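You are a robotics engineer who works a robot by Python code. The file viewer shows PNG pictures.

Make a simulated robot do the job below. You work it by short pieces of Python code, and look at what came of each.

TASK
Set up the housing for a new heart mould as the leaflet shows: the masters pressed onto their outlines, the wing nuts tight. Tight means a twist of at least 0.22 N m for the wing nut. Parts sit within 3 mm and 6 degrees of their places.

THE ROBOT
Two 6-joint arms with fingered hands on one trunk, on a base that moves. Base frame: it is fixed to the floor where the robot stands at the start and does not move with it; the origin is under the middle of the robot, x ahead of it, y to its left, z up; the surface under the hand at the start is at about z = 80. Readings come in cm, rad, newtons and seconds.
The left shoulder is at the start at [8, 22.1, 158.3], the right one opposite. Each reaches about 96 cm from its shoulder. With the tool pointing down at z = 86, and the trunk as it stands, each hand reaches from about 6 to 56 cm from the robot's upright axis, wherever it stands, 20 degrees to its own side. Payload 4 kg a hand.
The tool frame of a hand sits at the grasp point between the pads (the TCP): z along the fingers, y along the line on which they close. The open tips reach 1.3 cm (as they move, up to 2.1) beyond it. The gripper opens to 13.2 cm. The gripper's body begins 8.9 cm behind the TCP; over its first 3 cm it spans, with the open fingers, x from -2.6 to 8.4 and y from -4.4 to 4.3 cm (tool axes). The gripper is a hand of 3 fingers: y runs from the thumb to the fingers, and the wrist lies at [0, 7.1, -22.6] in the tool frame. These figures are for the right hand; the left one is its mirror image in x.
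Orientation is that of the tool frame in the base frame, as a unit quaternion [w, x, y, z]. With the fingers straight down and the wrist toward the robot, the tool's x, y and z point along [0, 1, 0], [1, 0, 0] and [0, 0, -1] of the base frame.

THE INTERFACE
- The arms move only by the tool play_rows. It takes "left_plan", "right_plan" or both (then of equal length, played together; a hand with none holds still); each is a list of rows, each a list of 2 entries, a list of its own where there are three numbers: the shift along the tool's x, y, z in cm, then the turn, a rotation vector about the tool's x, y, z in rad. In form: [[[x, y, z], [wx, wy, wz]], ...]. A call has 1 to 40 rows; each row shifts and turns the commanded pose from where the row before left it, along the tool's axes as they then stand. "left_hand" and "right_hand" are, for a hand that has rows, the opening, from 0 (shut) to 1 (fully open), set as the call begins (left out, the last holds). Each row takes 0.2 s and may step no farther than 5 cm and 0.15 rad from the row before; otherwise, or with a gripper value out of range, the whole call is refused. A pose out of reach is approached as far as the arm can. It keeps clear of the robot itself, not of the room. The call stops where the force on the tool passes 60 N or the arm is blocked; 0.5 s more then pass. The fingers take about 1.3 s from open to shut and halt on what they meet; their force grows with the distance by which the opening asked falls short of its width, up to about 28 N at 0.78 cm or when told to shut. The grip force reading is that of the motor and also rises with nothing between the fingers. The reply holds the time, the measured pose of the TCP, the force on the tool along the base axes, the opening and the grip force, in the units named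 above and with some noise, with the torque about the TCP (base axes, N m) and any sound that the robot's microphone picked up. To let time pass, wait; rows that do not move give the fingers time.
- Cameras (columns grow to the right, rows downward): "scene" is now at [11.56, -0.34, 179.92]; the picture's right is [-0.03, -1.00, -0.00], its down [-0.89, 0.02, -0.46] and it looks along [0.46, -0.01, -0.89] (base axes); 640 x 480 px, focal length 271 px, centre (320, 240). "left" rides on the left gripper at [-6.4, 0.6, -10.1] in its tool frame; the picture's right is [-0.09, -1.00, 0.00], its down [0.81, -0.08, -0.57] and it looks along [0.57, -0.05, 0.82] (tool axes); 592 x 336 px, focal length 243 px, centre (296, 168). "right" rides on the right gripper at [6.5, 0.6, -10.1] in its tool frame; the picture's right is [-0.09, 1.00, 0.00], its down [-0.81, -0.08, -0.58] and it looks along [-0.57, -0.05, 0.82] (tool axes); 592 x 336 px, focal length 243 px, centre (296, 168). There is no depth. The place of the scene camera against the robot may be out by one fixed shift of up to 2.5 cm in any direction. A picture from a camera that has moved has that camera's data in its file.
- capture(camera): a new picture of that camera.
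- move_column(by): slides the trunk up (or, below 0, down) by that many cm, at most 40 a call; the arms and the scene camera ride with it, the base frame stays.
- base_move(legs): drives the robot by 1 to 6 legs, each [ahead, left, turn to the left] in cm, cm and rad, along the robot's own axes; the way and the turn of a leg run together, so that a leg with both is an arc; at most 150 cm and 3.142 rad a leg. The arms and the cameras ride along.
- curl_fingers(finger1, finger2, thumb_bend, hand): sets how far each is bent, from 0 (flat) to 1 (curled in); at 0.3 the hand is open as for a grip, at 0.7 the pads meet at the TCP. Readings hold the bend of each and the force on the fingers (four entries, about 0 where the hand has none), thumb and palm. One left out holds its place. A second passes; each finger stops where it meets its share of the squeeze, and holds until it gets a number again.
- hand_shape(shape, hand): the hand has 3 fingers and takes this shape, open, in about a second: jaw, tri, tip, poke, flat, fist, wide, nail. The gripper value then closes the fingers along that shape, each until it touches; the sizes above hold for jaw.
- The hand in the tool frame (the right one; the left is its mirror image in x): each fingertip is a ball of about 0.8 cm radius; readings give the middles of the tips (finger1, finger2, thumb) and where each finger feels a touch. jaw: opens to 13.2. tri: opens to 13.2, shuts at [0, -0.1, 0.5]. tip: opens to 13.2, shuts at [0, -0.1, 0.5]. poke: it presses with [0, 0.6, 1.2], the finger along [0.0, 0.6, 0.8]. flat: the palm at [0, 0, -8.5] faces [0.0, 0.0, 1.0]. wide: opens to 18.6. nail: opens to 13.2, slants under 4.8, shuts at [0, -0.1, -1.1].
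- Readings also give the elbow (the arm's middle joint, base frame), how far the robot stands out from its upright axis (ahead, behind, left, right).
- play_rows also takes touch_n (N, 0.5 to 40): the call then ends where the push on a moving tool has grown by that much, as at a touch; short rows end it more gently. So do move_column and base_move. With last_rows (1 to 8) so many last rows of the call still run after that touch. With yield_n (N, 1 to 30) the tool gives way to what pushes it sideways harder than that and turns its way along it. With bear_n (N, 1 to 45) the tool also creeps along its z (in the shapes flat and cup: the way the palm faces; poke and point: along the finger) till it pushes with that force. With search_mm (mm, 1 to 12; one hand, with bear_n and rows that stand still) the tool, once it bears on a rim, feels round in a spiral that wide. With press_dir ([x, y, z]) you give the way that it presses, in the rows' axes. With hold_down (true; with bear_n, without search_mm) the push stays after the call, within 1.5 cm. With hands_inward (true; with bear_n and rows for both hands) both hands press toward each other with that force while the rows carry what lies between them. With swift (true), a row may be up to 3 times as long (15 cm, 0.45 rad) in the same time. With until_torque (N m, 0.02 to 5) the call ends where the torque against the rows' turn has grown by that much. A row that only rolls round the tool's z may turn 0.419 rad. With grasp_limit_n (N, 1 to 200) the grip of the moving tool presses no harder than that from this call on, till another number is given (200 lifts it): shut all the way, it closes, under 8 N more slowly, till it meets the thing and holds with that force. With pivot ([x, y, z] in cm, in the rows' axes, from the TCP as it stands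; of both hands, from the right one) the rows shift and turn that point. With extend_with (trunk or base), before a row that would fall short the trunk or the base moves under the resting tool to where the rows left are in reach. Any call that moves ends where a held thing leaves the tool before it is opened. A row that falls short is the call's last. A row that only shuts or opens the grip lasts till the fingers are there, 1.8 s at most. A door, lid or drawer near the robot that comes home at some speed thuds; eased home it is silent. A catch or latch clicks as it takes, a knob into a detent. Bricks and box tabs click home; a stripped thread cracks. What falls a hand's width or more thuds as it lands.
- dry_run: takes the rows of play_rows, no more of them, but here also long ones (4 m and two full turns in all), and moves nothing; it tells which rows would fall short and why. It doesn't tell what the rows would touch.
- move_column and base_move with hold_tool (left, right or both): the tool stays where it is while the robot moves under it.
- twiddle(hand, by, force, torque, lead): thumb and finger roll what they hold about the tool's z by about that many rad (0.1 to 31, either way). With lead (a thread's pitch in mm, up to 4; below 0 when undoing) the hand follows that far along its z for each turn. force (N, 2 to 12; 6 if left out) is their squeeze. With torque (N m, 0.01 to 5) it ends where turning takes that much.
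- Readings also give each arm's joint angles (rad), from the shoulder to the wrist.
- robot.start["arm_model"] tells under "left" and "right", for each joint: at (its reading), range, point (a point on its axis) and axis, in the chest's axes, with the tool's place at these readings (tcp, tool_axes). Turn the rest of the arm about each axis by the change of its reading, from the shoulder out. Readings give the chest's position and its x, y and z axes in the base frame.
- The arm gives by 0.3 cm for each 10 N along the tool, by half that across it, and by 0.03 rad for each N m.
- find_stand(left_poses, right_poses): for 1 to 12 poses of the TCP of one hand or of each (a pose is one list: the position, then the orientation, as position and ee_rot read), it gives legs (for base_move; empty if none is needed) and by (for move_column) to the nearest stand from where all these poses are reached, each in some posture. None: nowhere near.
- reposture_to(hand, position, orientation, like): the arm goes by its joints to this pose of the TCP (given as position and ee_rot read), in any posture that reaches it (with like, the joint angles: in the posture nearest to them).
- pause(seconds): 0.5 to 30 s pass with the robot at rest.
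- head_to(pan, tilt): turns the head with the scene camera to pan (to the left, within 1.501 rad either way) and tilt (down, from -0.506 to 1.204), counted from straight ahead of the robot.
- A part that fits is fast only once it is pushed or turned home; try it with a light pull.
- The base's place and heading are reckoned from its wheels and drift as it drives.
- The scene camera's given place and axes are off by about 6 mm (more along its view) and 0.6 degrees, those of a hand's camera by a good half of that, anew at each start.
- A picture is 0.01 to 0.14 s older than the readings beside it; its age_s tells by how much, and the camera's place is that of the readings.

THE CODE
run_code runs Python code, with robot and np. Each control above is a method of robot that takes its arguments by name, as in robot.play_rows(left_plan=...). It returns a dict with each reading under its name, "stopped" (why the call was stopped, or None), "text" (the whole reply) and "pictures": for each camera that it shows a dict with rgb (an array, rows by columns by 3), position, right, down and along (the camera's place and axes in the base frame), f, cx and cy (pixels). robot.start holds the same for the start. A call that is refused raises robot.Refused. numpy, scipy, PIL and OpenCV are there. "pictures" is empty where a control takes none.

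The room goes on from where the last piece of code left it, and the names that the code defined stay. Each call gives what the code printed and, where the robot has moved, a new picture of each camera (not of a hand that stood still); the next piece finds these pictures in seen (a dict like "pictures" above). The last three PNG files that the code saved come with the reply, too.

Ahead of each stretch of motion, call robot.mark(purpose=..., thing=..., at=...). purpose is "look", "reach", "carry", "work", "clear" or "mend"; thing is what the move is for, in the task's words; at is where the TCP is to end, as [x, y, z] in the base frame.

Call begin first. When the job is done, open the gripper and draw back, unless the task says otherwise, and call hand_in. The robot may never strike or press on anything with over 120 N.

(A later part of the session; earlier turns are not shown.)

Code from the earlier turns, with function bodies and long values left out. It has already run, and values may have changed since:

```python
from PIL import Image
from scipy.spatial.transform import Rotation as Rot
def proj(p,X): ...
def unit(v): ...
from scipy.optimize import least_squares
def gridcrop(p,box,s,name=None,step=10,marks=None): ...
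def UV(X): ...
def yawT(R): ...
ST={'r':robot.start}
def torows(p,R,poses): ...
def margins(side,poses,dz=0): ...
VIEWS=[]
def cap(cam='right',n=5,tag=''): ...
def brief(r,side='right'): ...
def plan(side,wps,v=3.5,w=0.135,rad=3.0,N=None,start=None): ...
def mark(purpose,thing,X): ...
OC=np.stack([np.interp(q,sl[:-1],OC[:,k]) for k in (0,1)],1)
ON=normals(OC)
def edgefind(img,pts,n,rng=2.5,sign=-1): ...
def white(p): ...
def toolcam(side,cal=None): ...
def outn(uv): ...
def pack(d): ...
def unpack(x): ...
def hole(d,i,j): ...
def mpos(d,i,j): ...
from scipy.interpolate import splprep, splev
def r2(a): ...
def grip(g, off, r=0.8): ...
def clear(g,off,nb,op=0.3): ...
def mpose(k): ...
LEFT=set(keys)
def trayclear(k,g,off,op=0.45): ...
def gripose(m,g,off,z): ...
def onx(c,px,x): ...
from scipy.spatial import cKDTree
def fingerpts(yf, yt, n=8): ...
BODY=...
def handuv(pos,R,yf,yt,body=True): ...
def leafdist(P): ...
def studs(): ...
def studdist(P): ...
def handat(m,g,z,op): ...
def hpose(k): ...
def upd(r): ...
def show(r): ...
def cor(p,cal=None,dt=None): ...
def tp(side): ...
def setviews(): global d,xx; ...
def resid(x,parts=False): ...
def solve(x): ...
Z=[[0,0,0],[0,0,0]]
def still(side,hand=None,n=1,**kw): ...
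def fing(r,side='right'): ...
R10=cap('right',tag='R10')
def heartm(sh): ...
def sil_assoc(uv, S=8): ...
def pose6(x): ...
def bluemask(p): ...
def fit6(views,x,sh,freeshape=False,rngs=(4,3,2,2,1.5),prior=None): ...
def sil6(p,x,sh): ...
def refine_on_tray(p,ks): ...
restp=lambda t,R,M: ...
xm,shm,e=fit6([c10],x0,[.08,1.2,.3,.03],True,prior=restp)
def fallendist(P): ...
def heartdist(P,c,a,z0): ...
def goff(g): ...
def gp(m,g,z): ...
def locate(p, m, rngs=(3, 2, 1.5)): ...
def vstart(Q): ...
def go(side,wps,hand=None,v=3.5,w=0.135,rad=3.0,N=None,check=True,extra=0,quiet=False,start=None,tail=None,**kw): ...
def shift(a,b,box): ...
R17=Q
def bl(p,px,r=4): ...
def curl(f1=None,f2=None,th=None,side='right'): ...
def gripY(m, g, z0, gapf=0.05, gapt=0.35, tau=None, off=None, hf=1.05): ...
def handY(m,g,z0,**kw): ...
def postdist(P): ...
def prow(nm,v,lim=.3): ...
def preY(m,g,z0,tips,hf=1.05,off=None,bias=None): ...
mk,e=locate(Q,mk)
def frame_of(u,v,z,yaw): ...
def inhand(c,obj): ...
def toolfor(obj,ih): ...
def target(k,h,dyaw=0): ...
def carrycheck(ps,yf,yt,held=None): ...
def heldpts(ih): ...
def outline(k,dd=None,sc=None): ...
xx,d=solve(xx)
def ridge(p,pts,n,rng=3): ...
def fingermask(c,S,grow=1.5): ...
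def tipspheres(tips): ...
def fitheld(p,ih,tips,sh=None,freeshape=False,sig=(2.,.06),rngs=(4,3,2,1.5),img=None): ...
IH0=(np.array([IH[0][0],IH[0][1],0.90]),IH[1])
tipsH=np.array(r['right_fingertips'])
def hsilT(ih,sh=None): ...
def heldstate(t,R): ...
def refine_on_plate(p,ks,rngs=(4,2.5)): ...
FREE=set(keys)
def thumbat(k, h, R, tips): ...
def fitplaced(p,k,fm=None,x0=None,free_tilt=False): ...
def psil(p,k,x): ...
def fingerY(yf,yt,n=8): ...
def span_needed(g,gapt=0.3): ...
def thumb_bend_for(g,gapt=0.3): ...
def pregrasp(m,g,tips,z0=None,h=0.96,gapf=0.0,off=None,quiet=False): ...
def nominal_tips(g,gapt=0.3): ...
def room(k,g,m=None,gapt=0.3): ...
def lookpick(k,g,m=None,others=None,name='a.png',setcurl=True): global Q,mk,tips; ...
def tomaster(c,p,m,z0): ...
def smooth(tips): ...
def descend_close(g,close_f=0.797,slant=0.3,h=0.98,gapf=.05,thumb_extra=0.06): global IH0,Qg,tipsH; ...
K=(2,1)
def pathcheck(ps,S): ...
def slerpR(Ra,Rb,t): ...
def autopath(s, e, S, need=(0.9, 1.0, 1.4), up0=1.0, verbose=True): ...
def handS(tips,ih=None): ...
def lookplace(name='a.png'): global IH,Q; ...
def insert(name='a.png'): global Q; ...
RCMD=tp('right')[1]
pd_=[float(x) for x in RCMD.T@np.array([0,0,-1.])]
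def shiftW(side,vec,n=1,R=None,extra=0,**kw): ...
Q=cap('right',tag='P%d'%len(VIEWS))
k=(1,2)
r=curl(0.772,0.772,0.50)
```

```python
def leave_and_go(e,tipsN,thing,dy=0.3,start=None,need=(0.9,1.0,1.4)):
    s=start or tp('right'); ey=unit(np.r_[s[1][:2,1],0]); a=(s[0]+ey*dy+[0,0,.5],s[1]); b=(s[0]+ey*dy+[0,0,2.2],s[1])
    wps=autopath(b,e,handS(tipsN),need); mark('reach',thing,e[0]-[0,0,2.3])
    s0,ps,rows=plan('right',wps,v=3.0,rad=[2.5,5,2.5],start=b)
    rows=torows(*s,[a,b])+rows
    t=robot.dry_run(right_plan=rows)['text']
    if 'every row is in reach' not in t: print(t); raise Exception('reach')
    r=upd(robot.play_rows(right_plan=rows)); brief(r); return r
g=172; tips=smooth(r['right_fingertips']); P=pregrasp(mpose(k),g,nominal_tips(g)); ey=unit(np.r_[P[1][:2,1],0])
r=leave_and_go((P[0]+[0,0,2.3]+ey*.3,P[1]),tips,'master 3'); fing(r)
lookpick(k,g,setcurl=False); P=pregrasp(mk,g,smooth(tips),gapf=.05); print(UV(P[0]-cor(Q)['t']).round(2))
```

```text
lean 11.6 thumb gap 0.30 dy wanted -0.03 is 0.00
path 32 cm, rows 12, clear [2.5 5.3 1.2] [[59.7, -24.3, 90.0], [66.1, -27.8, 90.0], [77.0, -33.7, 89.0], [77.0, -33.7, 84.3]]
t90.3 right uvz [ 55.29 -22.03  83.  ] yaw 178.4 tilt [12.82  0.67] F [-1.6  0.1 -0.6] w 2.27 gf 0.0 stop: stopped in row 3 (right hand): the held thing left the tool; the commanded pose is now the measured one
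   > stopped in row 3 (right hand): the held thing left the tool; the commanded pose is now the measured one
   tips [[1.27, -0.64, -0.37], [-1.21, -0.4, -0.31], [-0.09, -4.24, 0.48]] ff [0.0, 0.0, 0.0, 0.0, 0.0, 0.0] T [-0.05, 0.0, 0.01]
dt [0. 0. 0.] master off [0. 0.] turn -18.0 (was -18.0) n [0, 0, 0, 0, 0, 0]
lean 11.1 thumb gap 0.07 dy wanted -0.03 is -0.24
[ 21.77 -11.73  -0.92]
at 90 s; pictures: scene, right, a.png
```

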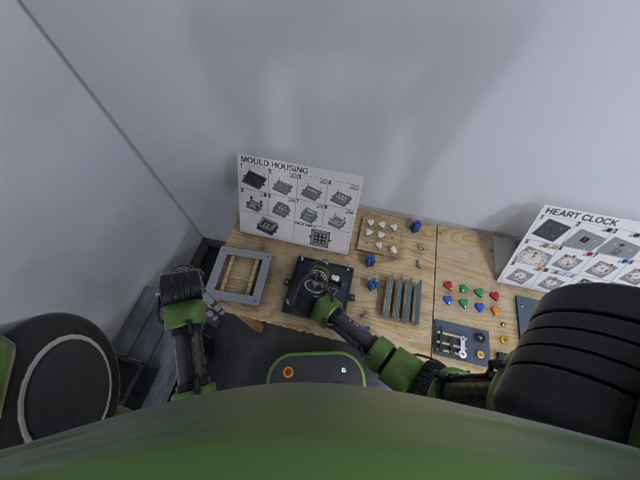

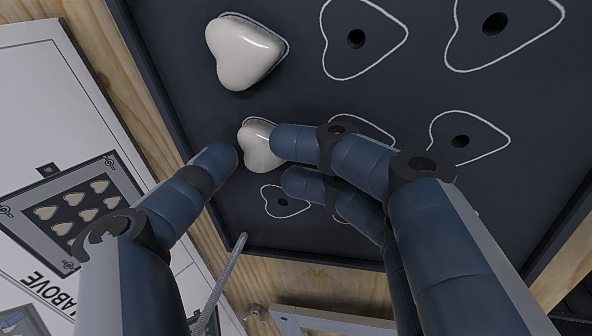

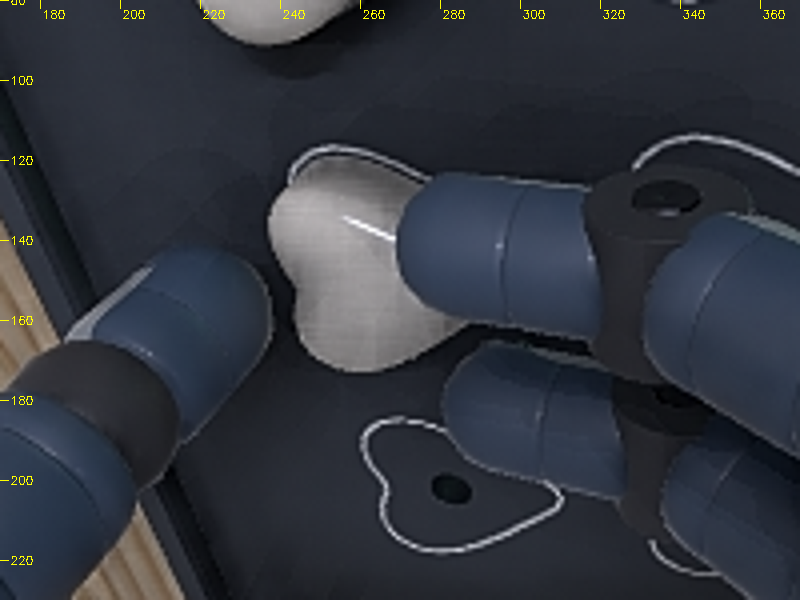

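```python
P=pregrasp(mpose(k),g,nominal_tips(g)); e=(P[0]+[0,0,2.3]+ey*.3,P[1])
s=tp('right'); b=(s[0]+[0,0,1.6],s[1]); wps=[b]+autopath(b,e,handS(tips))
r=go('right',wps,v=3.0,rad=[1,2.5,5,2.5])
def setcurl(g,gapt=.3):
    o=grip(g,goff(g))[0]; dy=(o[0][0]-o[1][0])/2
    return curl(0.776-dy/19,0.776+dy/19,thumb_bend_for(g,gapt))
r=setcurl(g)
lookpick(k,g,setcurl=False); P=pregrasp(mk,g,smooth(tips),gapf=.05); print(UV(P[0]-cor(Q)['t']).round(2))
```

```text
lean 11.6 thumb gap 0.30 dy wanted -0.03 is 0.00
path 32 cm, rows 12, clear [2.5 5.3 1.3] [[59.6, -24.4, 90.0], [66.1, -27.9, 90.0], [77.0, -33.7, 89.0], [77.0, -33.7, 84.3]]
t93.4 right uvz [ 76.91 -33.68  84.2 ] yaw 154.1 tilt [10.49 -4.94] F [ 0.4 -0.  -0.8] w 2.35 gf 0.1 stop: None
t94.3 right uvz [ 76.92 -33.72  84.19] yaw 154.1 tilt [10.48 -4.94] F [-0.1  0.   0.2] w 2.55 gf 0.0 stop: None
   > left_mean force: [0.12, -0.21, -0.05]
   > right_mean force: [-0.15, -0.14, 0.15]
   tips [[1.23, -0.48, -0.43], [-1.24, -0.38, -0.36], [-0.09, -4.24, 0.48]] ff [0.1, 0.0, 0.1, 0.1, 0.0, 0.0] T [0.02, 0.01, -0.01]
   bend [0.77, 0.77, 0.5]
dt [-0.02  0.12 -0.06] master off [-0.01  0.01] turn -18.1 (was -18.0) n [46, 33, 72, 72, 56, 0]
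lean 11.6 thumb gap 0.17 dy wanted -0.03 is -0.10
[ 0.21 -0.19 -2.09]
at 94 s; pictures: scene, right, a.png
```

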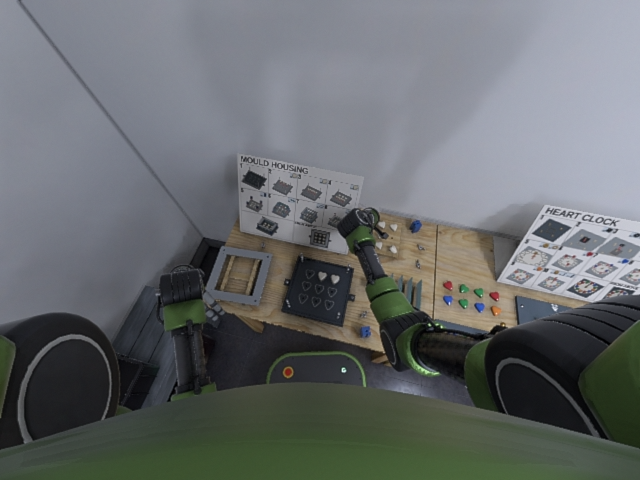

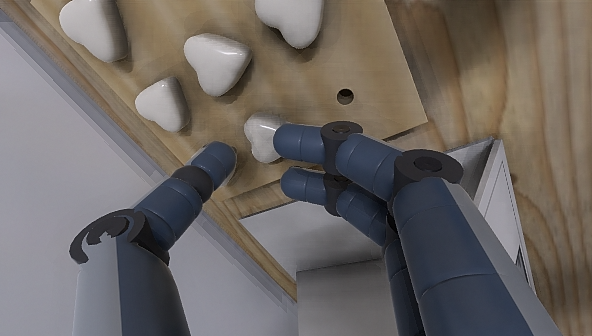

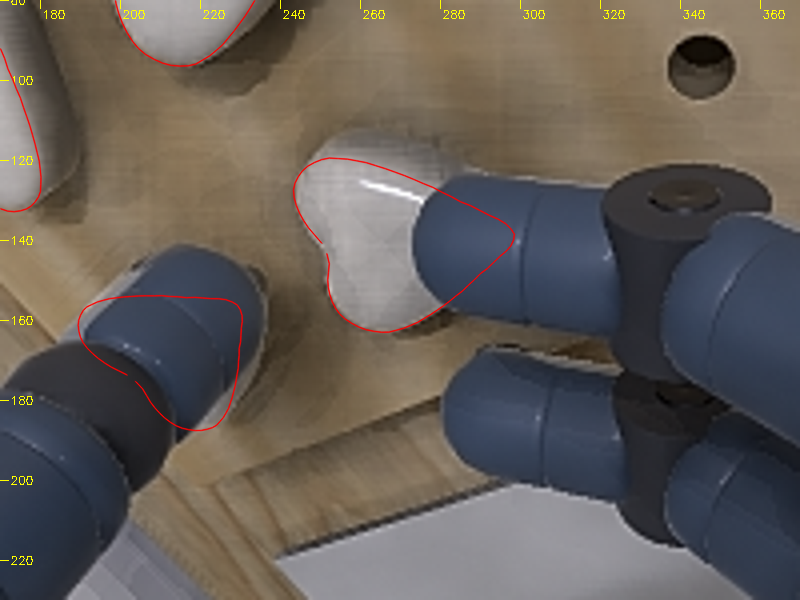

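```python
def goodgrip(r):
    t=r.get('right_touch'); 
    if t is None or any(p is None for p in t): return False
    h=[((np.array(p)-IH0[0])@IH0[1])[2] for p in t]; return max(h[:2])<0.95 and r['right_finger_force']>4
def lift(thing,dz=2.0,name='a.png'):
    p0,R0_=tp('right'); mark('carry',thing,p0+[0,0,dz])
    r=go('right',[(p0+[0,0,dz],R0_)],v=0.7); fing(r)
    Qd=cap('right',tag='L%d'%len(VIEWS))
    a=gridcrop(Qg,(200,105,330,215),4,step=20,marks=[hsilT(IH0)]); b=gridcrop(Qd,(200,105,330,215),4,step=20,marks=[hsilT(IH0)])
    Image.fromarray(np.hstack([a,b])).save(name); return r
r=descend_close(g)
if goodgrip(r): r=lift('master 3')
```

```text
lean 11.6 thumb gap 0.17 dy wanted -0.03 is -0.10
t96.3 right uvz [ 77.32 -33.84  82.23] yaw 154.1 tilt [10.49 -4.94] F [-0.   0.2  0.5] w 2.58 gf 0.3 stop: None
   > right_touch: [[0.46, -0.7, -0.12], [-0.68, -0.87, 0.27], -]
t97.4 right uvz [ 77.35 -33.86  82.2 ] yaw 154.1 tilt [10.48 -4.94] F [ 1.  -0.4  0. ] w 2.27 gf 9.1 stop: None
   > left_mean force: [0.1, 0.1, 0.09]
   > right_mean force: [0.03, -0.05, 0.41]
   > right_touch: [[0.67, -0.92, 0.22], [-0.76, -0.97, 0.34], [0.03, -3.22, 0.28]]
   tips [[1.23, -0.34, -0.7], [-1.14, -0.44, -0.54], [0.0, -3.88, 0.43]] ff [4.7, 4.8, 0.1, 0.1, 7.8, 0.1] T [0.01, -0.05, 0.0]
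   bend [0.78, 0.78, 0.53]
   contacts in master frame [[-1.16, -0.63, 0.48], [-0.89, 0.78, 0.37], [1.17, -0.3, 0.88]]
t98.8 right uvz [ 77.15 -33.84  84.28] yaw 154.0 tilt [10.54 -5.  ] F [0.6 0.2 0.4] w 2.26 gf 8.9 stop: None
   > right_touch: [[0.76, -0.89, 0.21], [-0.7, -0.89, 0.3], [-0.03, -3.24, 0.28]]
   tips [[1.23, -0.34, -0.7], [-1.14, -0.44, -0.54], [0.0, -3.88, 0.43]] ff [5.1, 5.0, 0.0, 0.0, 7.3, 0.0] T [-0.01, -0.02, 0.03]
at 99 s; pictures: scene, right, a.png
```

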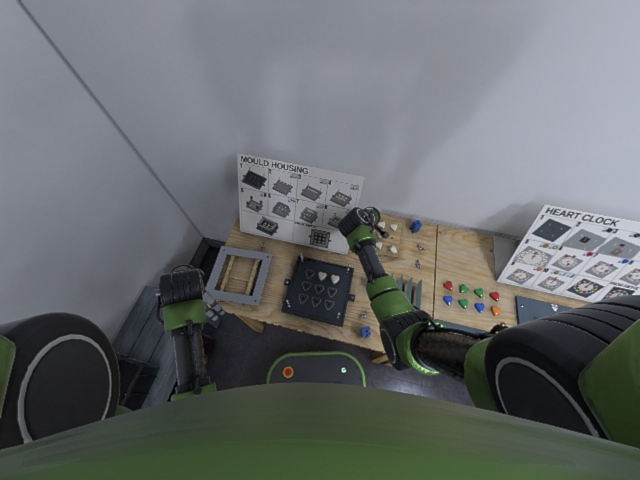

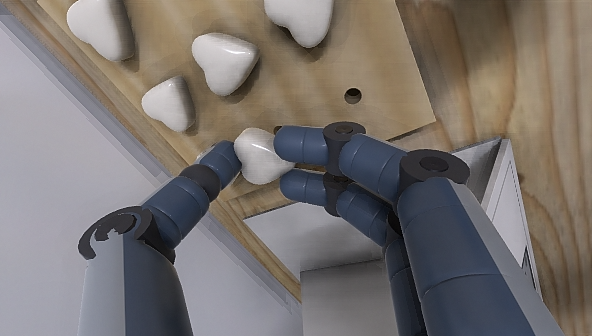

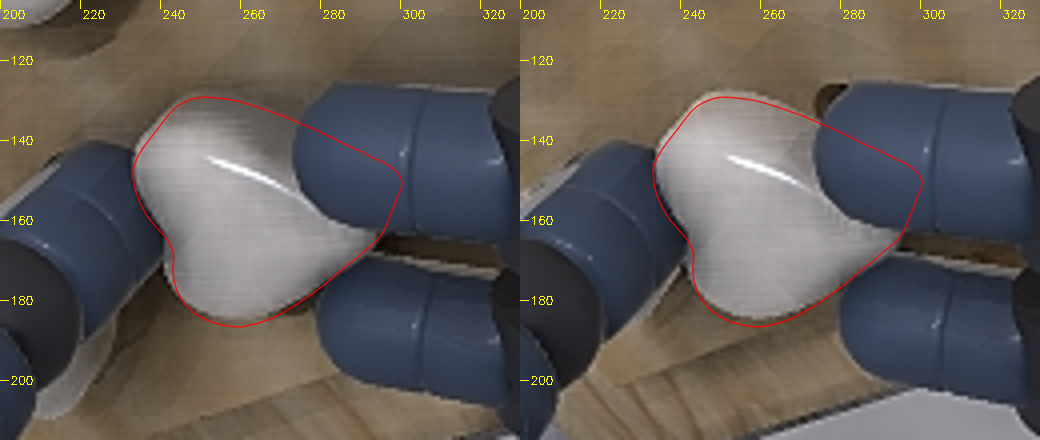

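```python
LEFT.discard(k); IH=IH0; K=(2,2)
vs=[p for p in VIEWS if p['tag'].startswith('P') and 'dt' in p and abs(yawT(p['R'])%360-180)<8][:2]
y=np.r_[0,0,0,0.14,1.2,0.4,0.01]; hp=hpose((2,0))
for rng in (2,1.5,1.2):
    obs=[]
    for p in vs:
        c_=cor(p); t,R=frame_of(hp[0]+y[0],hp[1]+y[1],d['plate'][2],hp[2]+y[2]); uv=proj(c_,t+heartm(y[3:])@R.T); kk,n,_=sil_assoc(uv); pts=uv.reshape(-1,2)[kk]
        tt_,gs=edgefind(p['rgb'][...,0].astype(np.float32),pts,n,rng); obs.append((c_,kk,n,pts+n*tt_[:,None],np.clip(gs/25,0,1)))
    def f(y):
        t,R=frame_of(hp[0]+y[0],hp[1]+y[1],d['plate'][2],hp[2]+y[2]); M=heartm(y[3:]).reshape(-1,3)
        return np.concatenate([((proj(c_,t+M[kk]@R.T)-e)*n).sum(1)*w for c_,kk,n,e,w in obs]+[y[:2]/.03*.3,(y[4:]-[1.17,.35,.02])/[.05,.1,.03]*.3])
    o=least_squares(f,y,loss='soft_l1',f_scale=.3); y=o.x
print(y[:2].round(2),np.degrees(y[2]).round(1),y[3:].round(3),np.sqrt(np.mean(o.fun**2))); SHM=y[3:].copy()
s=tp('right'); wps=autopath(s,target(K,3.0),handS(tipsH,IH))
mark('carry','master 3',target(K,0)[0])
r=go('right',wps,v=3.0,rad=[2.5,5,2.5]); fing(r)
lookplace(); Pv=Q
```

```text
[0.02 0.02] 1.3 [ 0.097  1.427  0.706 -0.017] 0.40051269987889143
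path 33 cm, rows 13, clear [1.7 5.  1.4] [[77.2, -33.8, 88.0], [64.4, -28.0, 89.0], [59.7, -20.7, 89.0], [55.3, -17.4, 85.2]]
t101.9 right uvz [ 55.43 -17.36  85.12] yaw 173.2 tilt [11.19 -1.36] F [-0.5 -0.2 -0.3] w 2.22 gf 10.0 stop: None
   > right_touch: [[0.75, -0.85, 0.19], [-0.67, -0.85, 0.29], [-0.04, -3.18, 0.34]]
   tips [[1.23, -0.34, -0.7], [-1.14, -0.44, -0.54], [0.0, -3.88, 0.43]] ff [6.3, 6.1, 0.1, 0.0, 7.3, 0.0] T [-0.01, -0.01, 0.03]
plate fit: n 239 rms 0.22 dt [-0.01 -0.01 -0.06]
held: shift [-0.09 -0.11  0.11] rot [-2.   2.1 -4.9] rms 0.33 n 51  peg in tool [ 0.01 -1.81  0.78]
('off', array([-0.01, -0.06]), 'h 2.97', 'yaw -5.2', 'tilt', array([2.4, 2. ]))
at 102 s; pictures: scene, right, a.png
```

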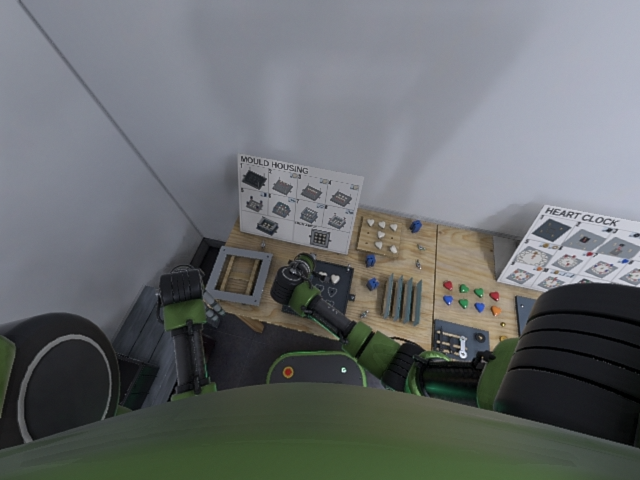

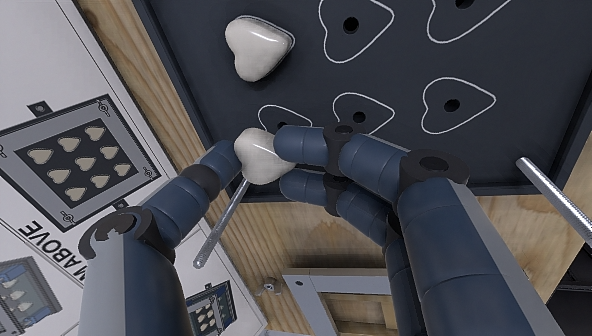

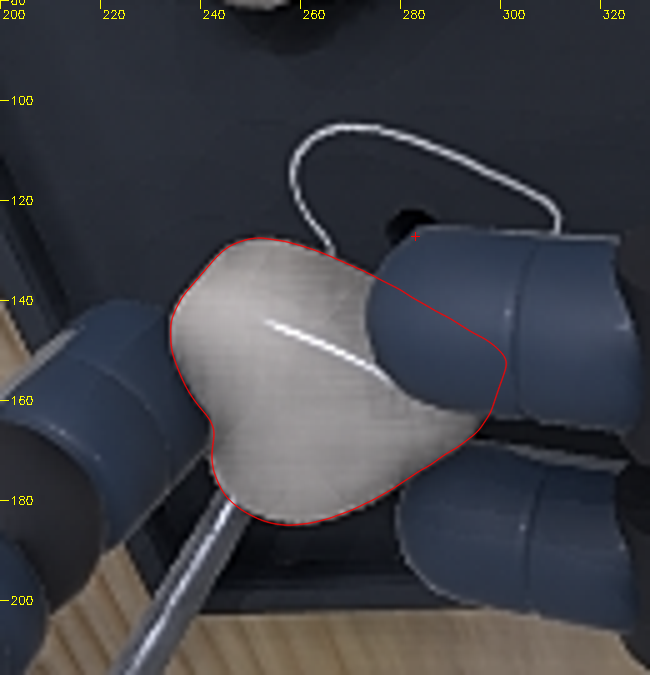

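```python
def heartm(sh):
    d0,H,rho,dr=sh[:4]; sc=sh[4] if len(sh)>4 else 1.; L=[]
    prof=[(0,0),((H-rho)/2,dr*(H-rho)/2),(H-rho,dr*(H-rho))]+[(H-rho+rho*np.sin(a),dr*(H-rho)+rho*(1-np.cos(a))) for a in np.radians([15,30,45,60,75,90])]
    base=(OC-ON*d0)*sc
    for z,ins in prof: L.append(np.c_[base*(1-ins/1.3),np.full(len(base),z)])
    return np.array(L)
Ph2=[p for p in VIEWS if p['tag'].startswith('P') and 'dt' in p and abs(yawT(p['R'])%360-180)<8][0]
tc=toolcam('right')
items=[]  # (camera, image, mask, base pose, prior sigmas, pose id)
red=lambda p:p['rgb'][...,0].astype(np.float32)
for p in vs: items.append((cor(p),red(p),None,0))
items.append((cor(Pv),red(Pv),None,1))
items.append((cor(R10),white(R10)*2,None,2)); items.append((cor(R17),white(R17)*2,None,2)); items.append((cor([p for p in VIEWS if p['tag']=='R20'][0]),white([p for p in VIEWS if p['tag']=='R20'][0])*2,None,2))
bases=[frame_of(*hpose((2,0))[:2],d['plate'][2],d['plate'][3]),frame_of(*hpose((2,1))[:2],d['plate'][2],d['plate'][3]),pose6(xm)]
sig=[np.r_[.03,.03,.02,.003,.003,.1]]*2+[np.r_[.2,.2,.2,.1,.1,.1]]
y=np.r_[0.03,1.2,.4,.01,.94,np.zeros(18)]
def PP(y,i): e=y[5+6*i:11+6*i]; return bases[i][0]+bases[i][1]@e[:3],bases[i][1]@Rot.from_rotvec(e[3:]).as_matrix()
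for rng in (2,1.5,1.2,1.0):
    obs=[]
    for c_,img,fm,i in items:
        t,R=PP(y,i); uv=proj(c_,t+heartm(y[:5])@R.T); kk,n,_=sil_assoc(uv); pts=uv.reshape(-1,2)[kk]
        tt_,gs=edgefind(img,pts,n,rng); obs.append((c_,i,kk,n,pts+n*tt_[:,None],np.clip(gs/25,0,1)*(.4 if i==2 else 1)))
    def f(y):
        M=heartm(y[:5]).reshape(-1,3); out=[]
        for c_,i,kk,n,e,w in obs: t,R=PP(y,i); out.append(((proj(c_,t+M[kk]@R.T)-e)*n).sum(1)*w)
        return np.concatenate(out+[y[5:]/np.concatenate(sig)*.3,(y[1:4]-[1.17,.35,.02])/[.02,.1,.03]*.3])
    o=least_squares(f,y,loss='soft_l1',f_scale=.3); y=o.x
print(y[:5].round(3),y[5:].reshape(3,6).round(3),np.sqrt(np.mean(o.fun**2))); SHM=y[:5].copy()
IH,_,_=fitheld(Pv,IH0,tipsH,rngs=(3,2,1.5)); print(heldstate(*vstart(Pv)))
a=gridcrop(Ph2,(225,0,325,88),5,step=20,marks=[psil(Ph2,(2,0),[0,0,0,0])]); b=gridcrop(Pv,(215,112,315,200),5,step=20,marks=[hsilT(IH)])
Image.fromarray(np.hstack([a,b])).save('a.png')
```

```text
[-0.012  1.162  0.33  -0.027  0.912] [[ 0.011  0.005  0.029 -0.002  0.001  0.017]
 [ 0.01   0.001 -0.005  0.    -0.    -0.013]
 [-0.029  0.021 -0.011 -0.038  0.001  0.004]] 0.2223076572759787
held: shift [-0.11 -0.18  0.21] rot [-2.3  1.1 -3.9] rms 0.17 n 53  peg in tool [ 0.08 -1.82  0.68]
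('off', array([-0.03, -0.13]), 'h 3.07', 'yaw -4.2', 'tilt', array([1.5, 2.3]))
at 102 s; pictures: a.png
```

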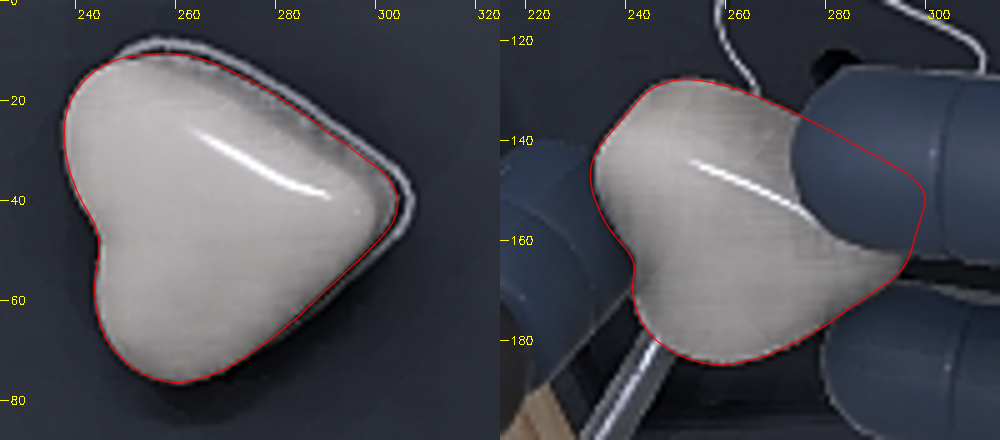

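```python
def insert(name='a.png',hend=0.05):
    global Q
    r=go('right',[target(K,1.9),target(K,1.3)],v=0.6,w=.04,rad=0,start=vstart(Q),tail=([0,0,hend-1.3],0.16),touch_n=3.0); fing(r)
    Q=cap('right',tag='P%d'%len(VIEWS)); refine_on_plate(Q,FREE-{K}); print(heldstate(*vstart(Q))); showplaced(name); return r
def showplaced(name='a.png'):
    B_=dict(Q); B_['rgb']=np.clip((Q['rgb']/255.)**.7*300-30,0,255).astype(np.uint8)
    c_=proj(cor(Q),hole(d,*K)).astype(int); box=(c_[0]-50,c_[1]-35,c_[0]+45,c_[1]+50)
    a=gridcrop(B_,box,5,step=20); b=gridcrop(B_,box,5,step=20,marks=[psil(Q,K,[0,0,0.1,0])])
    Image.fromarray(np.hstack([a,b])).save(name)
r=insert()
ih2,_,_=fitheld(Q,IH,tipsH,rngs=(1.5,1.2),sig=(1,.05))
```

```text
t105.3 right uvz [ 55.44 -17.44  82.18] yaw 176.9 tilt [12.76  2.03] F [0.4 0.3 0. ] w 2.22 gf 10.0 stop: None
   > right_touch: [[0.74, -0.91, 0.22], [-0.72, -0.87, 0.28], [0.15, -3.21, 0.23]]
   tips [[1.23, -0.34, -0.7], [-1.14, -0.44, -0.54], [0.0, -3.88, 0.43]] ff [6.1, 6.0, 0.0, 0.0, 8.1, 0.0] T [0.01, -0.03, 0.0]
plate fit: n 169 rms 0.17 dt [-0.05  0.06 -0.16]
('off', array([-0.01,  0.02]), 'h 0.07', 'yaw 0.2', 'tilt', array([-0.2, -0.2]))
held: shift [-0.   -0.02  0.02] rot [-1.   0.5 -0.1] rms 0.22 n 52  peg in tool [ 0.1  -1.83  0.67]
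at 105 s; pictures: scene, right, a.png
```

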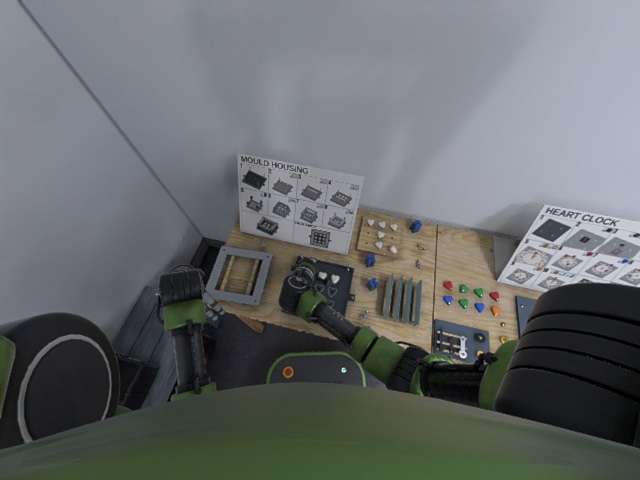

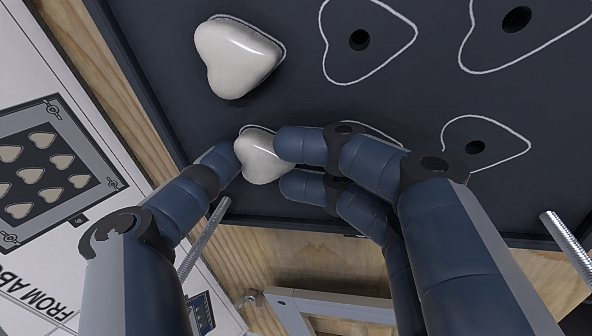

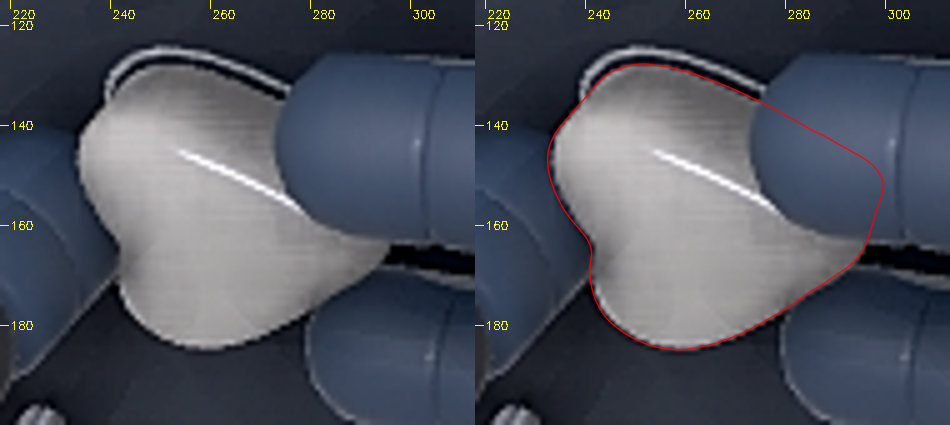

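```python
def press(thing,f=15):
    global Q
    p0,R0_=tp('right'); mark('work',thing,p0-[0,0,.2])
    r=shiftW('right',[0,0,-1.6],n=8,R=R0_,touch_n=f); fing(r)
    Q=cap('right',tag='P%d'%len(VIEWS)); refine_on_plate(Q,FREE-{K}); print(heldstate(*vstart(Q))); showplaced(); return r
r=press('master 3')
```

```text
t107.0 right uvz [ 55.49 -17.49  82.  ] yaw 176.8 tilt [13.87  1.68] F [-0.6  0.2  2.8] w 2.25 gf 8.1 stop: stopped in row 6 (right hand): the force on the tool changed by as much as was asked; the commanded pose now lies on the row's line, as far along as the tool got
   > right_touch: [[0.64, -0.92, 0.23], [-0.65, -0.88, 0.35], [0.21, -3.41, 0.67]]
   > heard: snap
   > stopped in row 6 (right hand): the force on the tool changed by as much as was asked; the commanded pose now lies on the row's line, as far along as the tool got
   tips [[1.23, -0.34, -0.7], [-1.14, -0.44, -0.54], [-0.05, -3.77, 0.48]] ff [4.5, 4.7, 0.0, 0.1, 7.9, 0.0] T [0.0, -0.13, 0.0]
plate fit: n 156 rms 0.17 dt [-0.08  0.09 -0.08]
('off', array([ 0.03, -0.  ]), 'h 0.01', 'yaw 0.0', 'tilt', array([-1.4,  0.2]))
at 107 s; pictures: scene, a.png
```

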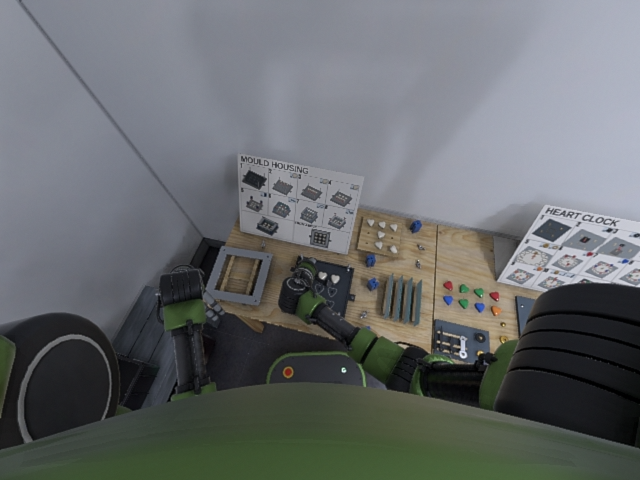

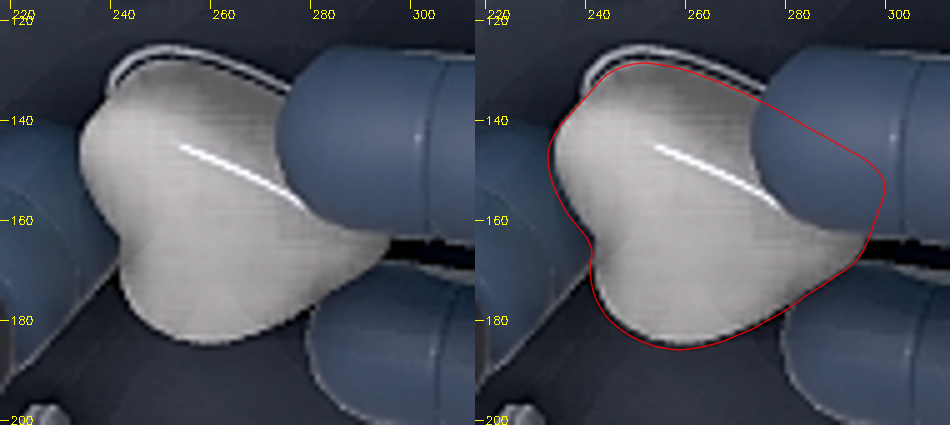

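```python
FREE.discard(K)
mark('clear','master 3',tp('right')[0]+[0,0,2])
r=curl(0.765,0.765,0.46)
def roomP(K,g,placed,gapt=0.15):
    tp_=nominal_tips(g,gapt); pos,R=pregrasp(hpose(K),g,tp_,z0=d['plate'][2],quiet=True,gapf=.05); S=np.vstack([fingerY(tp_[:2,1],tp_[2,1]),BODY]); P=np.c_[UV(pos+S[:,:3]@R.T),S[:,3]]
    o={j:round(float(heartdist(P[P[:,2]<85],hpose(j)[:2],hpose(j)[2],d['plate'][2]-.05)),2) for j in placed}
    o['stud']=round(float(min(studdist(P+[0,0,dz,0]) for dz in (0,2,4))),2)
    return {a:b for a,b in o.items() if b<.9},margins('right',[(pos,R)]),margins('right',[(pos+[0,0,3],R)])
for k in [(0,1),(1,1),(2,0),(2,1)]:
    for g in (110,115,120,125): print(k,g,room(k,g))
for g in (155,160,165,170): print((2,2),g,room((2,2),g))
back=[(2,0),(2,1),(2,2)]; mid=[(1,0),(1,1),(1,2)]
for g in (110,115,120,125): print('MR',g,roomP((1,0),g,back),'MM',roomP((1,1),g,back+[(1,0)]),'FR',roomP((0,0),g,mid),'FM',roomP((0,1),g,mid+[(0,0)]))
for g in (155,160,165,170): print('ML',g,roomP((1,2),g,back+mid[:2]))
for g in (170,180,190,195,200,205,215,225,230,235): print('FL',g,roomP((0,2),g,mid+[(0,1)]))
```

```text
t108.4 right uvz [ 55.33 -17.46  81.96] yaw 176.7 tilt [12.65  1.83] F [-0.1  0.1  0.3] w 3.36 gf 0.1 stop: None
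   > left_mean force: [-0.14, 0.01, -0.14]
   > right_mean force: [-0.16, 0.05, 1.42]
   > right_touch: [[1.2, -0.27, 0.28], -, -]
   tips [[1.29, -0.46, -0.4], [-1.18, -0.4, -0.4], [-0.08, -4.99, 0.42]] ff [0.5, 0.0, 0.0, 0.0, 0.0, 0.1] T [0.04, 0.0, 0.0]
   bend [0.77, 0.77, 0.44]
(0, 1) 110 ({'post': 0.65}, [0.74])
(0, 1) 115 ({'post': 0.24}, [0.8])
(0, 1) 120 ({'post': -0.12}, [0.87])
(0, 1) 125 ({(1, 1): 0.86, 'post': -0.48}, [0.95])
(1, 1) 110 ({'leaf': -0.87}, [0.48])
(1, 1) 115 ({'leaf': -0.15}, [0.5])
(1, 1) 120 ({'leaf': 0.6}, [0.53])
(1, 1) 125 ({(0, 1): 0.89}, [0.57])
(2, 0) 110 ({(2, 1): -0.36, (1, 1): 0.35}, [0.9])
(2, 0) 115 ({(2, 1): -0.2, (1, 1): 0.54}, [0.96])
(2, 0) 120 ({(2, 1): 0.02, (1, 1): 0.58}, [1.01])
(2, 0) 125 ({(2, 1): 0.33, (1, 1): 0.35}, [1.06])
(2, 1) 110 ({(1, 1): -0.38, (2, 2): 0.18}, [0.91])
(2, 1) 115 ({(1, 1): -0.53, (2, 2): 0.44}, [0.96])
(2, 1) 120 ({(1, 1): -0.61, (2, 2): 0.7}, [1.01])
(2, 1) 125 ({(1, 1): -0.62}, [1.06])
(2, 2) 155 ({'leaf': 0.58}, [0.97])
(2, 2) 160 ({}, [0.86])
(2, 2) 165 ({}, [0.73])
(2, 2) 170 ({}, [0.58])
MR 110 ({}, [0.03], [-0.04]) MM ({(1, 0): -0.03}, [0.03], [-0.05]) FR ({}, [-0.04], [-0.11]) FM ({(0, 0): -0.03}, [-0.04], [-0.12])
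MR 115 ({}, [0.07], [0.0]) MM ({(1, 0): 0.16}, [0.06], [-0.01]) FR ({}, [-0.0], [-0.07]) FM ({(0, 0): 0.16}, [-0.01], [-0.08])
MR 120 ({}, [0.12], [0.05]) MM ({(1, 0): 0.29}, [0.1], [0.03]) FR ({}, [0.04], [-0.03]) FM ({(0, 0): 0.29}, [0.03], [-0.04])
MR 125 ({}, [0.16], [0.1]) MM ({(1, 0): 0.4}, [0.14], [0.08]) FR ({}, [0.08], [0.01]) FM ({(0, 0): 0.4}, [0.07], [-0.0])
ML 155 ({(2, 2): 0.44}, [0.44], [0.38])
ML 160 ({(2, 2): 0.26}, [0.5], [0.45])
ML 165 ({(2, 2): 0.11}, [0.57], [0.51])
ML 170 ({(2, 2): 0.01}, [0.64], [0.58])
FL 170 ({(1, 2): 0.01, 'stud': 0.67}, [0.54], [0.48])
FL 180 ({(1, 2): -0.24}, [0.68], [0.63])
FL 190 ({(1, 2): 0.01}, [0.78], [0.78])
FL 195 ({(1, 2): 0.11}, [0.8], [0.8])
FL 200 ({(1, 2): 0.26}, [0.82], [0.81])
FL 205 ({(1, 2): 0.44}, [0.85], [0.79])
FL 215 ({(1, 2): 0.85, (0, 1): 0.74}, [0.83], [0.75])
FL 225 ({(0, 1): 0.26}, [0.5], [0.44])
FL 230 ({(0, 1): 0.02}, [0.29], [0.24])
FL 235 ({(0, 1): -0.23}, [0.03], [0.01])
at 108 s; pictures: scene, right
```

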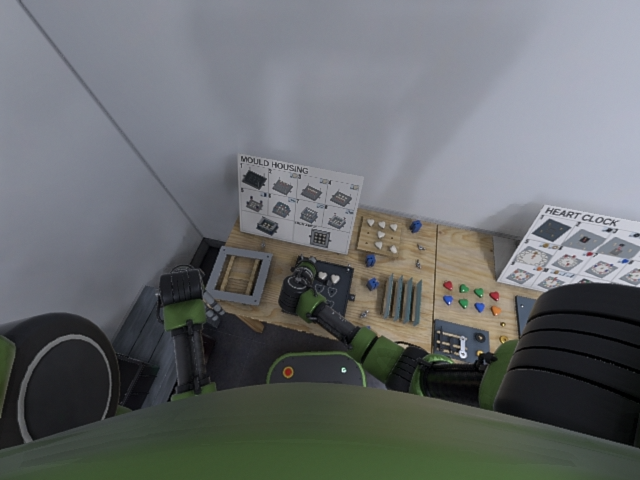

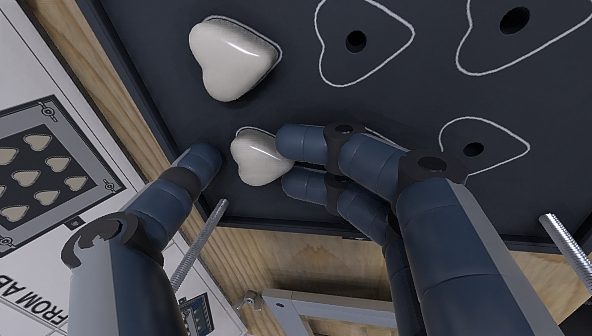

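```python
for dz in (5,7,9):
    print(dz,[margins('right',[pregrasp(mpose(k),g,nominal_tips(g),quiet=True)],dz)[0] for k,g in [((0,1),112),((1,1),123),((2,0),125),((2,1),123),((2,2),160)]],
      [margins('right',[(lambda P:(P[0]+[0,0,3],P[1]))(pregrasp(hpose(K),g,nominal_tips(g),quiet=True))],dz)[0] for K,g in [((1,0),112),((1,1),123),((0,0),125),((0,1),123),((0,2),212)]])
mark('clear','master 3',tp('right')[0]+[0,0,7])
r=upd(robot.move_column(by=7)); brief(r); fing(r)
```

```text
5 [0.87, -9, 0.78, 0.75, 0.82] [0.1, 0.18, 0.13, 0.11, 0.89]
7 [0.89, -9, 0.62, 0.58, 0.67] [0.16, 0.24, 0.18, 0.16, 0.9]
9 [0.75, -9, 0.34, -9, 0.44] [0.21, 0.29, 0.23, 0.22, 0.9]
t109.9 right uvz [ 55.36 -17.36  88.96] yaw 176.9 tilt [12.69  1.88] F [-1.4  0.5  0. ] w 3.42 gf 0.1 stop: None
   tips [[1.18, -0.24, -0.2], [-1.15, -0.19, -0.33], [0.03, -4.82, 0.45]] ff [0.0, 0.0, 0.1, 0.1, 0.0, 0.0] T [-0.01, -0.01, 0.01]
at 110 s; pictures: scene, right, left
```

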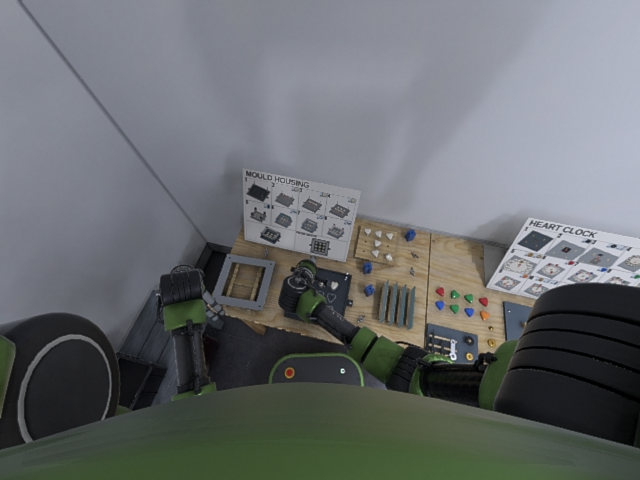

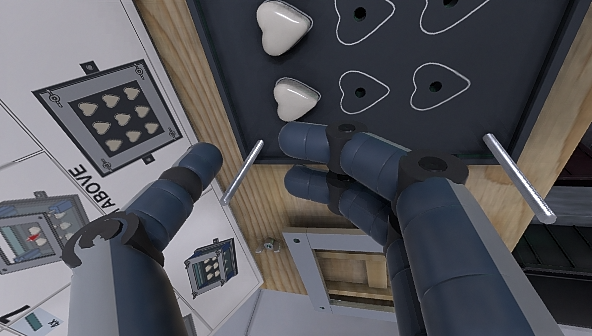

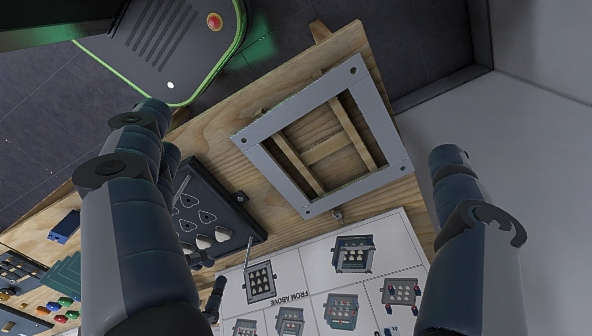

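```python
HC=(OC+ON*0.012)*0.915; tck,_=splprep(np.vstack([HC,HC[:1]]).T,s=0,per=True); HD=np.array(splev(np.linspace(0,1,600,endpoint=False),tck)).T; HT=cKDTree(HD); HDf=HD.astype(np.float32)
def naily(g,off):
    ey=np.array([np.cos(np.radians(g)),np.sin(np.radians(g))]); ex=np.array([-ey[1],ey[0]]); P=np.c_[HD@ex+off,HD@ey]
    return P[(P[:,0]>.7)&(P[:,0]<1.7),1].max(),P[(P[:,0]<-.7)&(P[:,0]>-1.7),1].max()
for g in (110,113,120,125,130,164,168,172,180): print(g,round(float(goff(g)),2),np.round(naily(g,goff(g)),2),[round(float(a[0]),2) for a in grip(g,goff(g))[0]],[round(float(a[1])) for a in grip(g,goff(g))[0]])
k=(0,1); g=113; print(room(k,g))
tips=smooth(ST['r']['right_fingertips']); P=pregrasp(mpose(k),g,nominal_tips(g)); ey=unit(np.r_[P[1][:2,1],0]); e=(P[0]+[0,0,2.3]+ey*.2,P[1])
s=tp('right'); b=(s[0]+[0,0,.8],s[1]); wps=autopath(b,e,handS(tips))
mark('reach','master 4',P[0])
r=go('right',wps,v=3.0,rad=[2.5,5,2.5])
def setcurl(g,gapt=.3):
    a,b=naily(g,goff(g)); dy=(a-b)/2
    return curl(0.777-dy/19,0.777+dy/19,thumb_bend_for(g,gapt))
r=setcurl(g)
lookpick(k,g,setcurl=False); P=pregrasp(mk,g,smooth(tips),gapf=.05); print(UV(P[0]-cor(Q)['t']).round(2))
```

```text
110 0.0 [0.96 1.17] [1.66, 1.89, -2.29] [-17, 19, -9]
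113 0.0 [0.98 1.15] [1.69, 1.86, -2.31] [-16, 17, -8]
120 0.0 [1.05 1.08] [1.81, 1.78, -2.35] [-5, 19, -6]
125 -0.07 [1.11 1.05] [1.88, 1.75, -2.36] [-11, 17, -5]
130 -0.15 [1.19 1.03] [1.94, 1.73, -2.36] [-17, 18, -5]
164 -0.15 [0.93 0.99] [1.84, 1.62, -2.18] [-59, 37, 15]
168 -0.15 [0.83 1.01] [1.69, 1.63, -2.13] [-66, 44, 15]
172 -0.12 [0.84 1.  ] [1.6, 1.64, -2.07] [-58, 44, 17]
180 0.0 [0.93 0.93] [1.62, 1.62, -1.92] [-56, 56, -23]
({'post': 0.4}, [0.9])
lean 10.5 thumb gap 0.30 dy wanted -0.16 is 0.00
path 28 cm, rows 11, clear [1.3 1.  3.8] [[55.4, -17.4, 89.8], [64.1, -27.5, 89.8], [69.4, -33.6, 87.0], [72.9, -37.6, 84.3]]
t112.8 right uvz [ 72.98 -37.86  84.48] yaw 136.0 tilt [ 7.5 -7.5] F [-0.2 -0.  -0.6] w 3.38 gf 0.0 stop: None
t113.7 right uvz [ 72.98 -37.85  84.49] yaw 136.0 tilt [ 7.51 -7.5 ] F [-0.1  0.8  0.5] w 3.0 gf 0.1 stop: None
   > left_mean force: [0.18, -0.03, 0.23]
   > right_mean force: [0.17, 0.38, -0.01]
   tips [[1.25, -0.46, -0.54], [-1.18, -0.5, -0.39], [-0.03, -4.83, 0.51]] ff [0.1, 0.0, 0.0, 0.0, 0.0, 0.0] T [-0.01, -0.01, 0.0]
   bend [0.78, 0.77, 0.46]
dt [-0.01  0.12 -0.08] master off [-0.02  0.03] turn 23.1 (was 22.9) n [45, 50, 52, 41, 72]
lean 11.1 thumb gap 0.30 dy wanted -0.16 is 0.04
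[-0.05  0.09 -2.45]
at 114 s; pictures: scene, right, a.png
```

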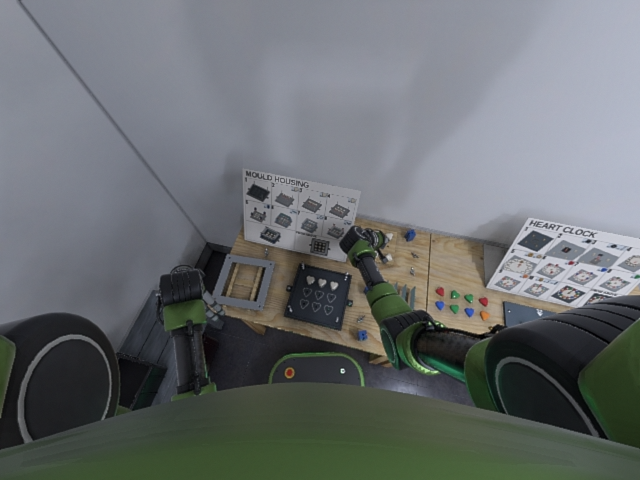

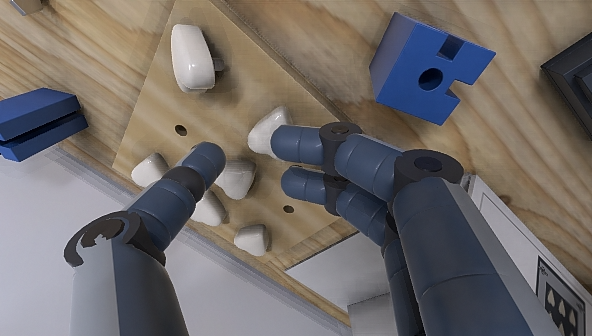

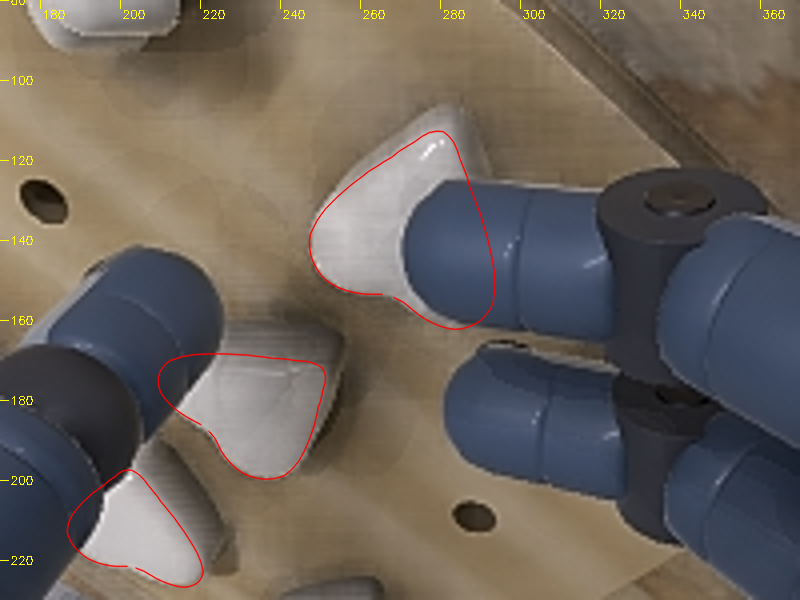

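```python
Qside=Q
r=descend_close(g,slant=0.2,h=1.0,gapf=0.03)
if goodgrip(r): r=lift('master 4')
```

```text
lean 11.1 thumb gap 0.32 dy wanted -0.16 is 0.04
t115.7 right uvz [ 72.94 -37.47  81.93] yaw 136.0 tilt [ 8.06 -7.29] F [-0.3  0.1  0.9] w 2.93 gf 0.5 stop: None
   > right_touch: [-, -, [0.27, -4.76, 1.16]]
t116.9 right uvz [ 72.99 -37.54  82.01] yaw 136.0 tilt [ 8.22 -7.49] F [ 1.2 -1.   2.7] w 2.44 gf 7.4 stop: None
   > left_mean force: [-0.23, -0.01, 0.05]
   > right_mean force: [1.09, -0.72, 2.16]
   > right_touch: [[0.69, -1.04, 0.09], [-0.75, -1.0, 0.11], [-0.02, -3.91, 0.64]]
   tips [[1.25, -0.5, -0.59], [-1.19, -0.52, -0.62], [-0.01, -4.32, 0.31]] ff [2.8, 2.3, 0.0, 0.0, 9.6, 0.0] T [-0.09, -0.13, 0.0]
   bend [0.78, 0.78, 0.49]
   contacts in master frame [[-1.09, 0.79, 0.56], [0.23, 1.38, 0.54], [0.71, -1.63, 0.58]]
t118.1 right uvz [ 72.86 -37.56  83.86] yaw 136.0 tilt [ 7.95 -7.27] F [-0.6 -0.3  0. ] w 2.43 gf 6.9 stop: None
   > right_touch: [[0.65, -1.07, 0.18], [-0.75, -0.96, 0.06], [0.02, -3.63, 0.22]]
   tips [[1.25, -0.5, -0.59], [-1.19, -0.52, -0.62], [0.05, -4.26, 0.43]] ff [3.6, 3.6, 0.1, 0.0, 7.0, 0.0] T [-0.01, -0.03, -0.01]
at 118 s; pictures: scene, right, a.png
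```

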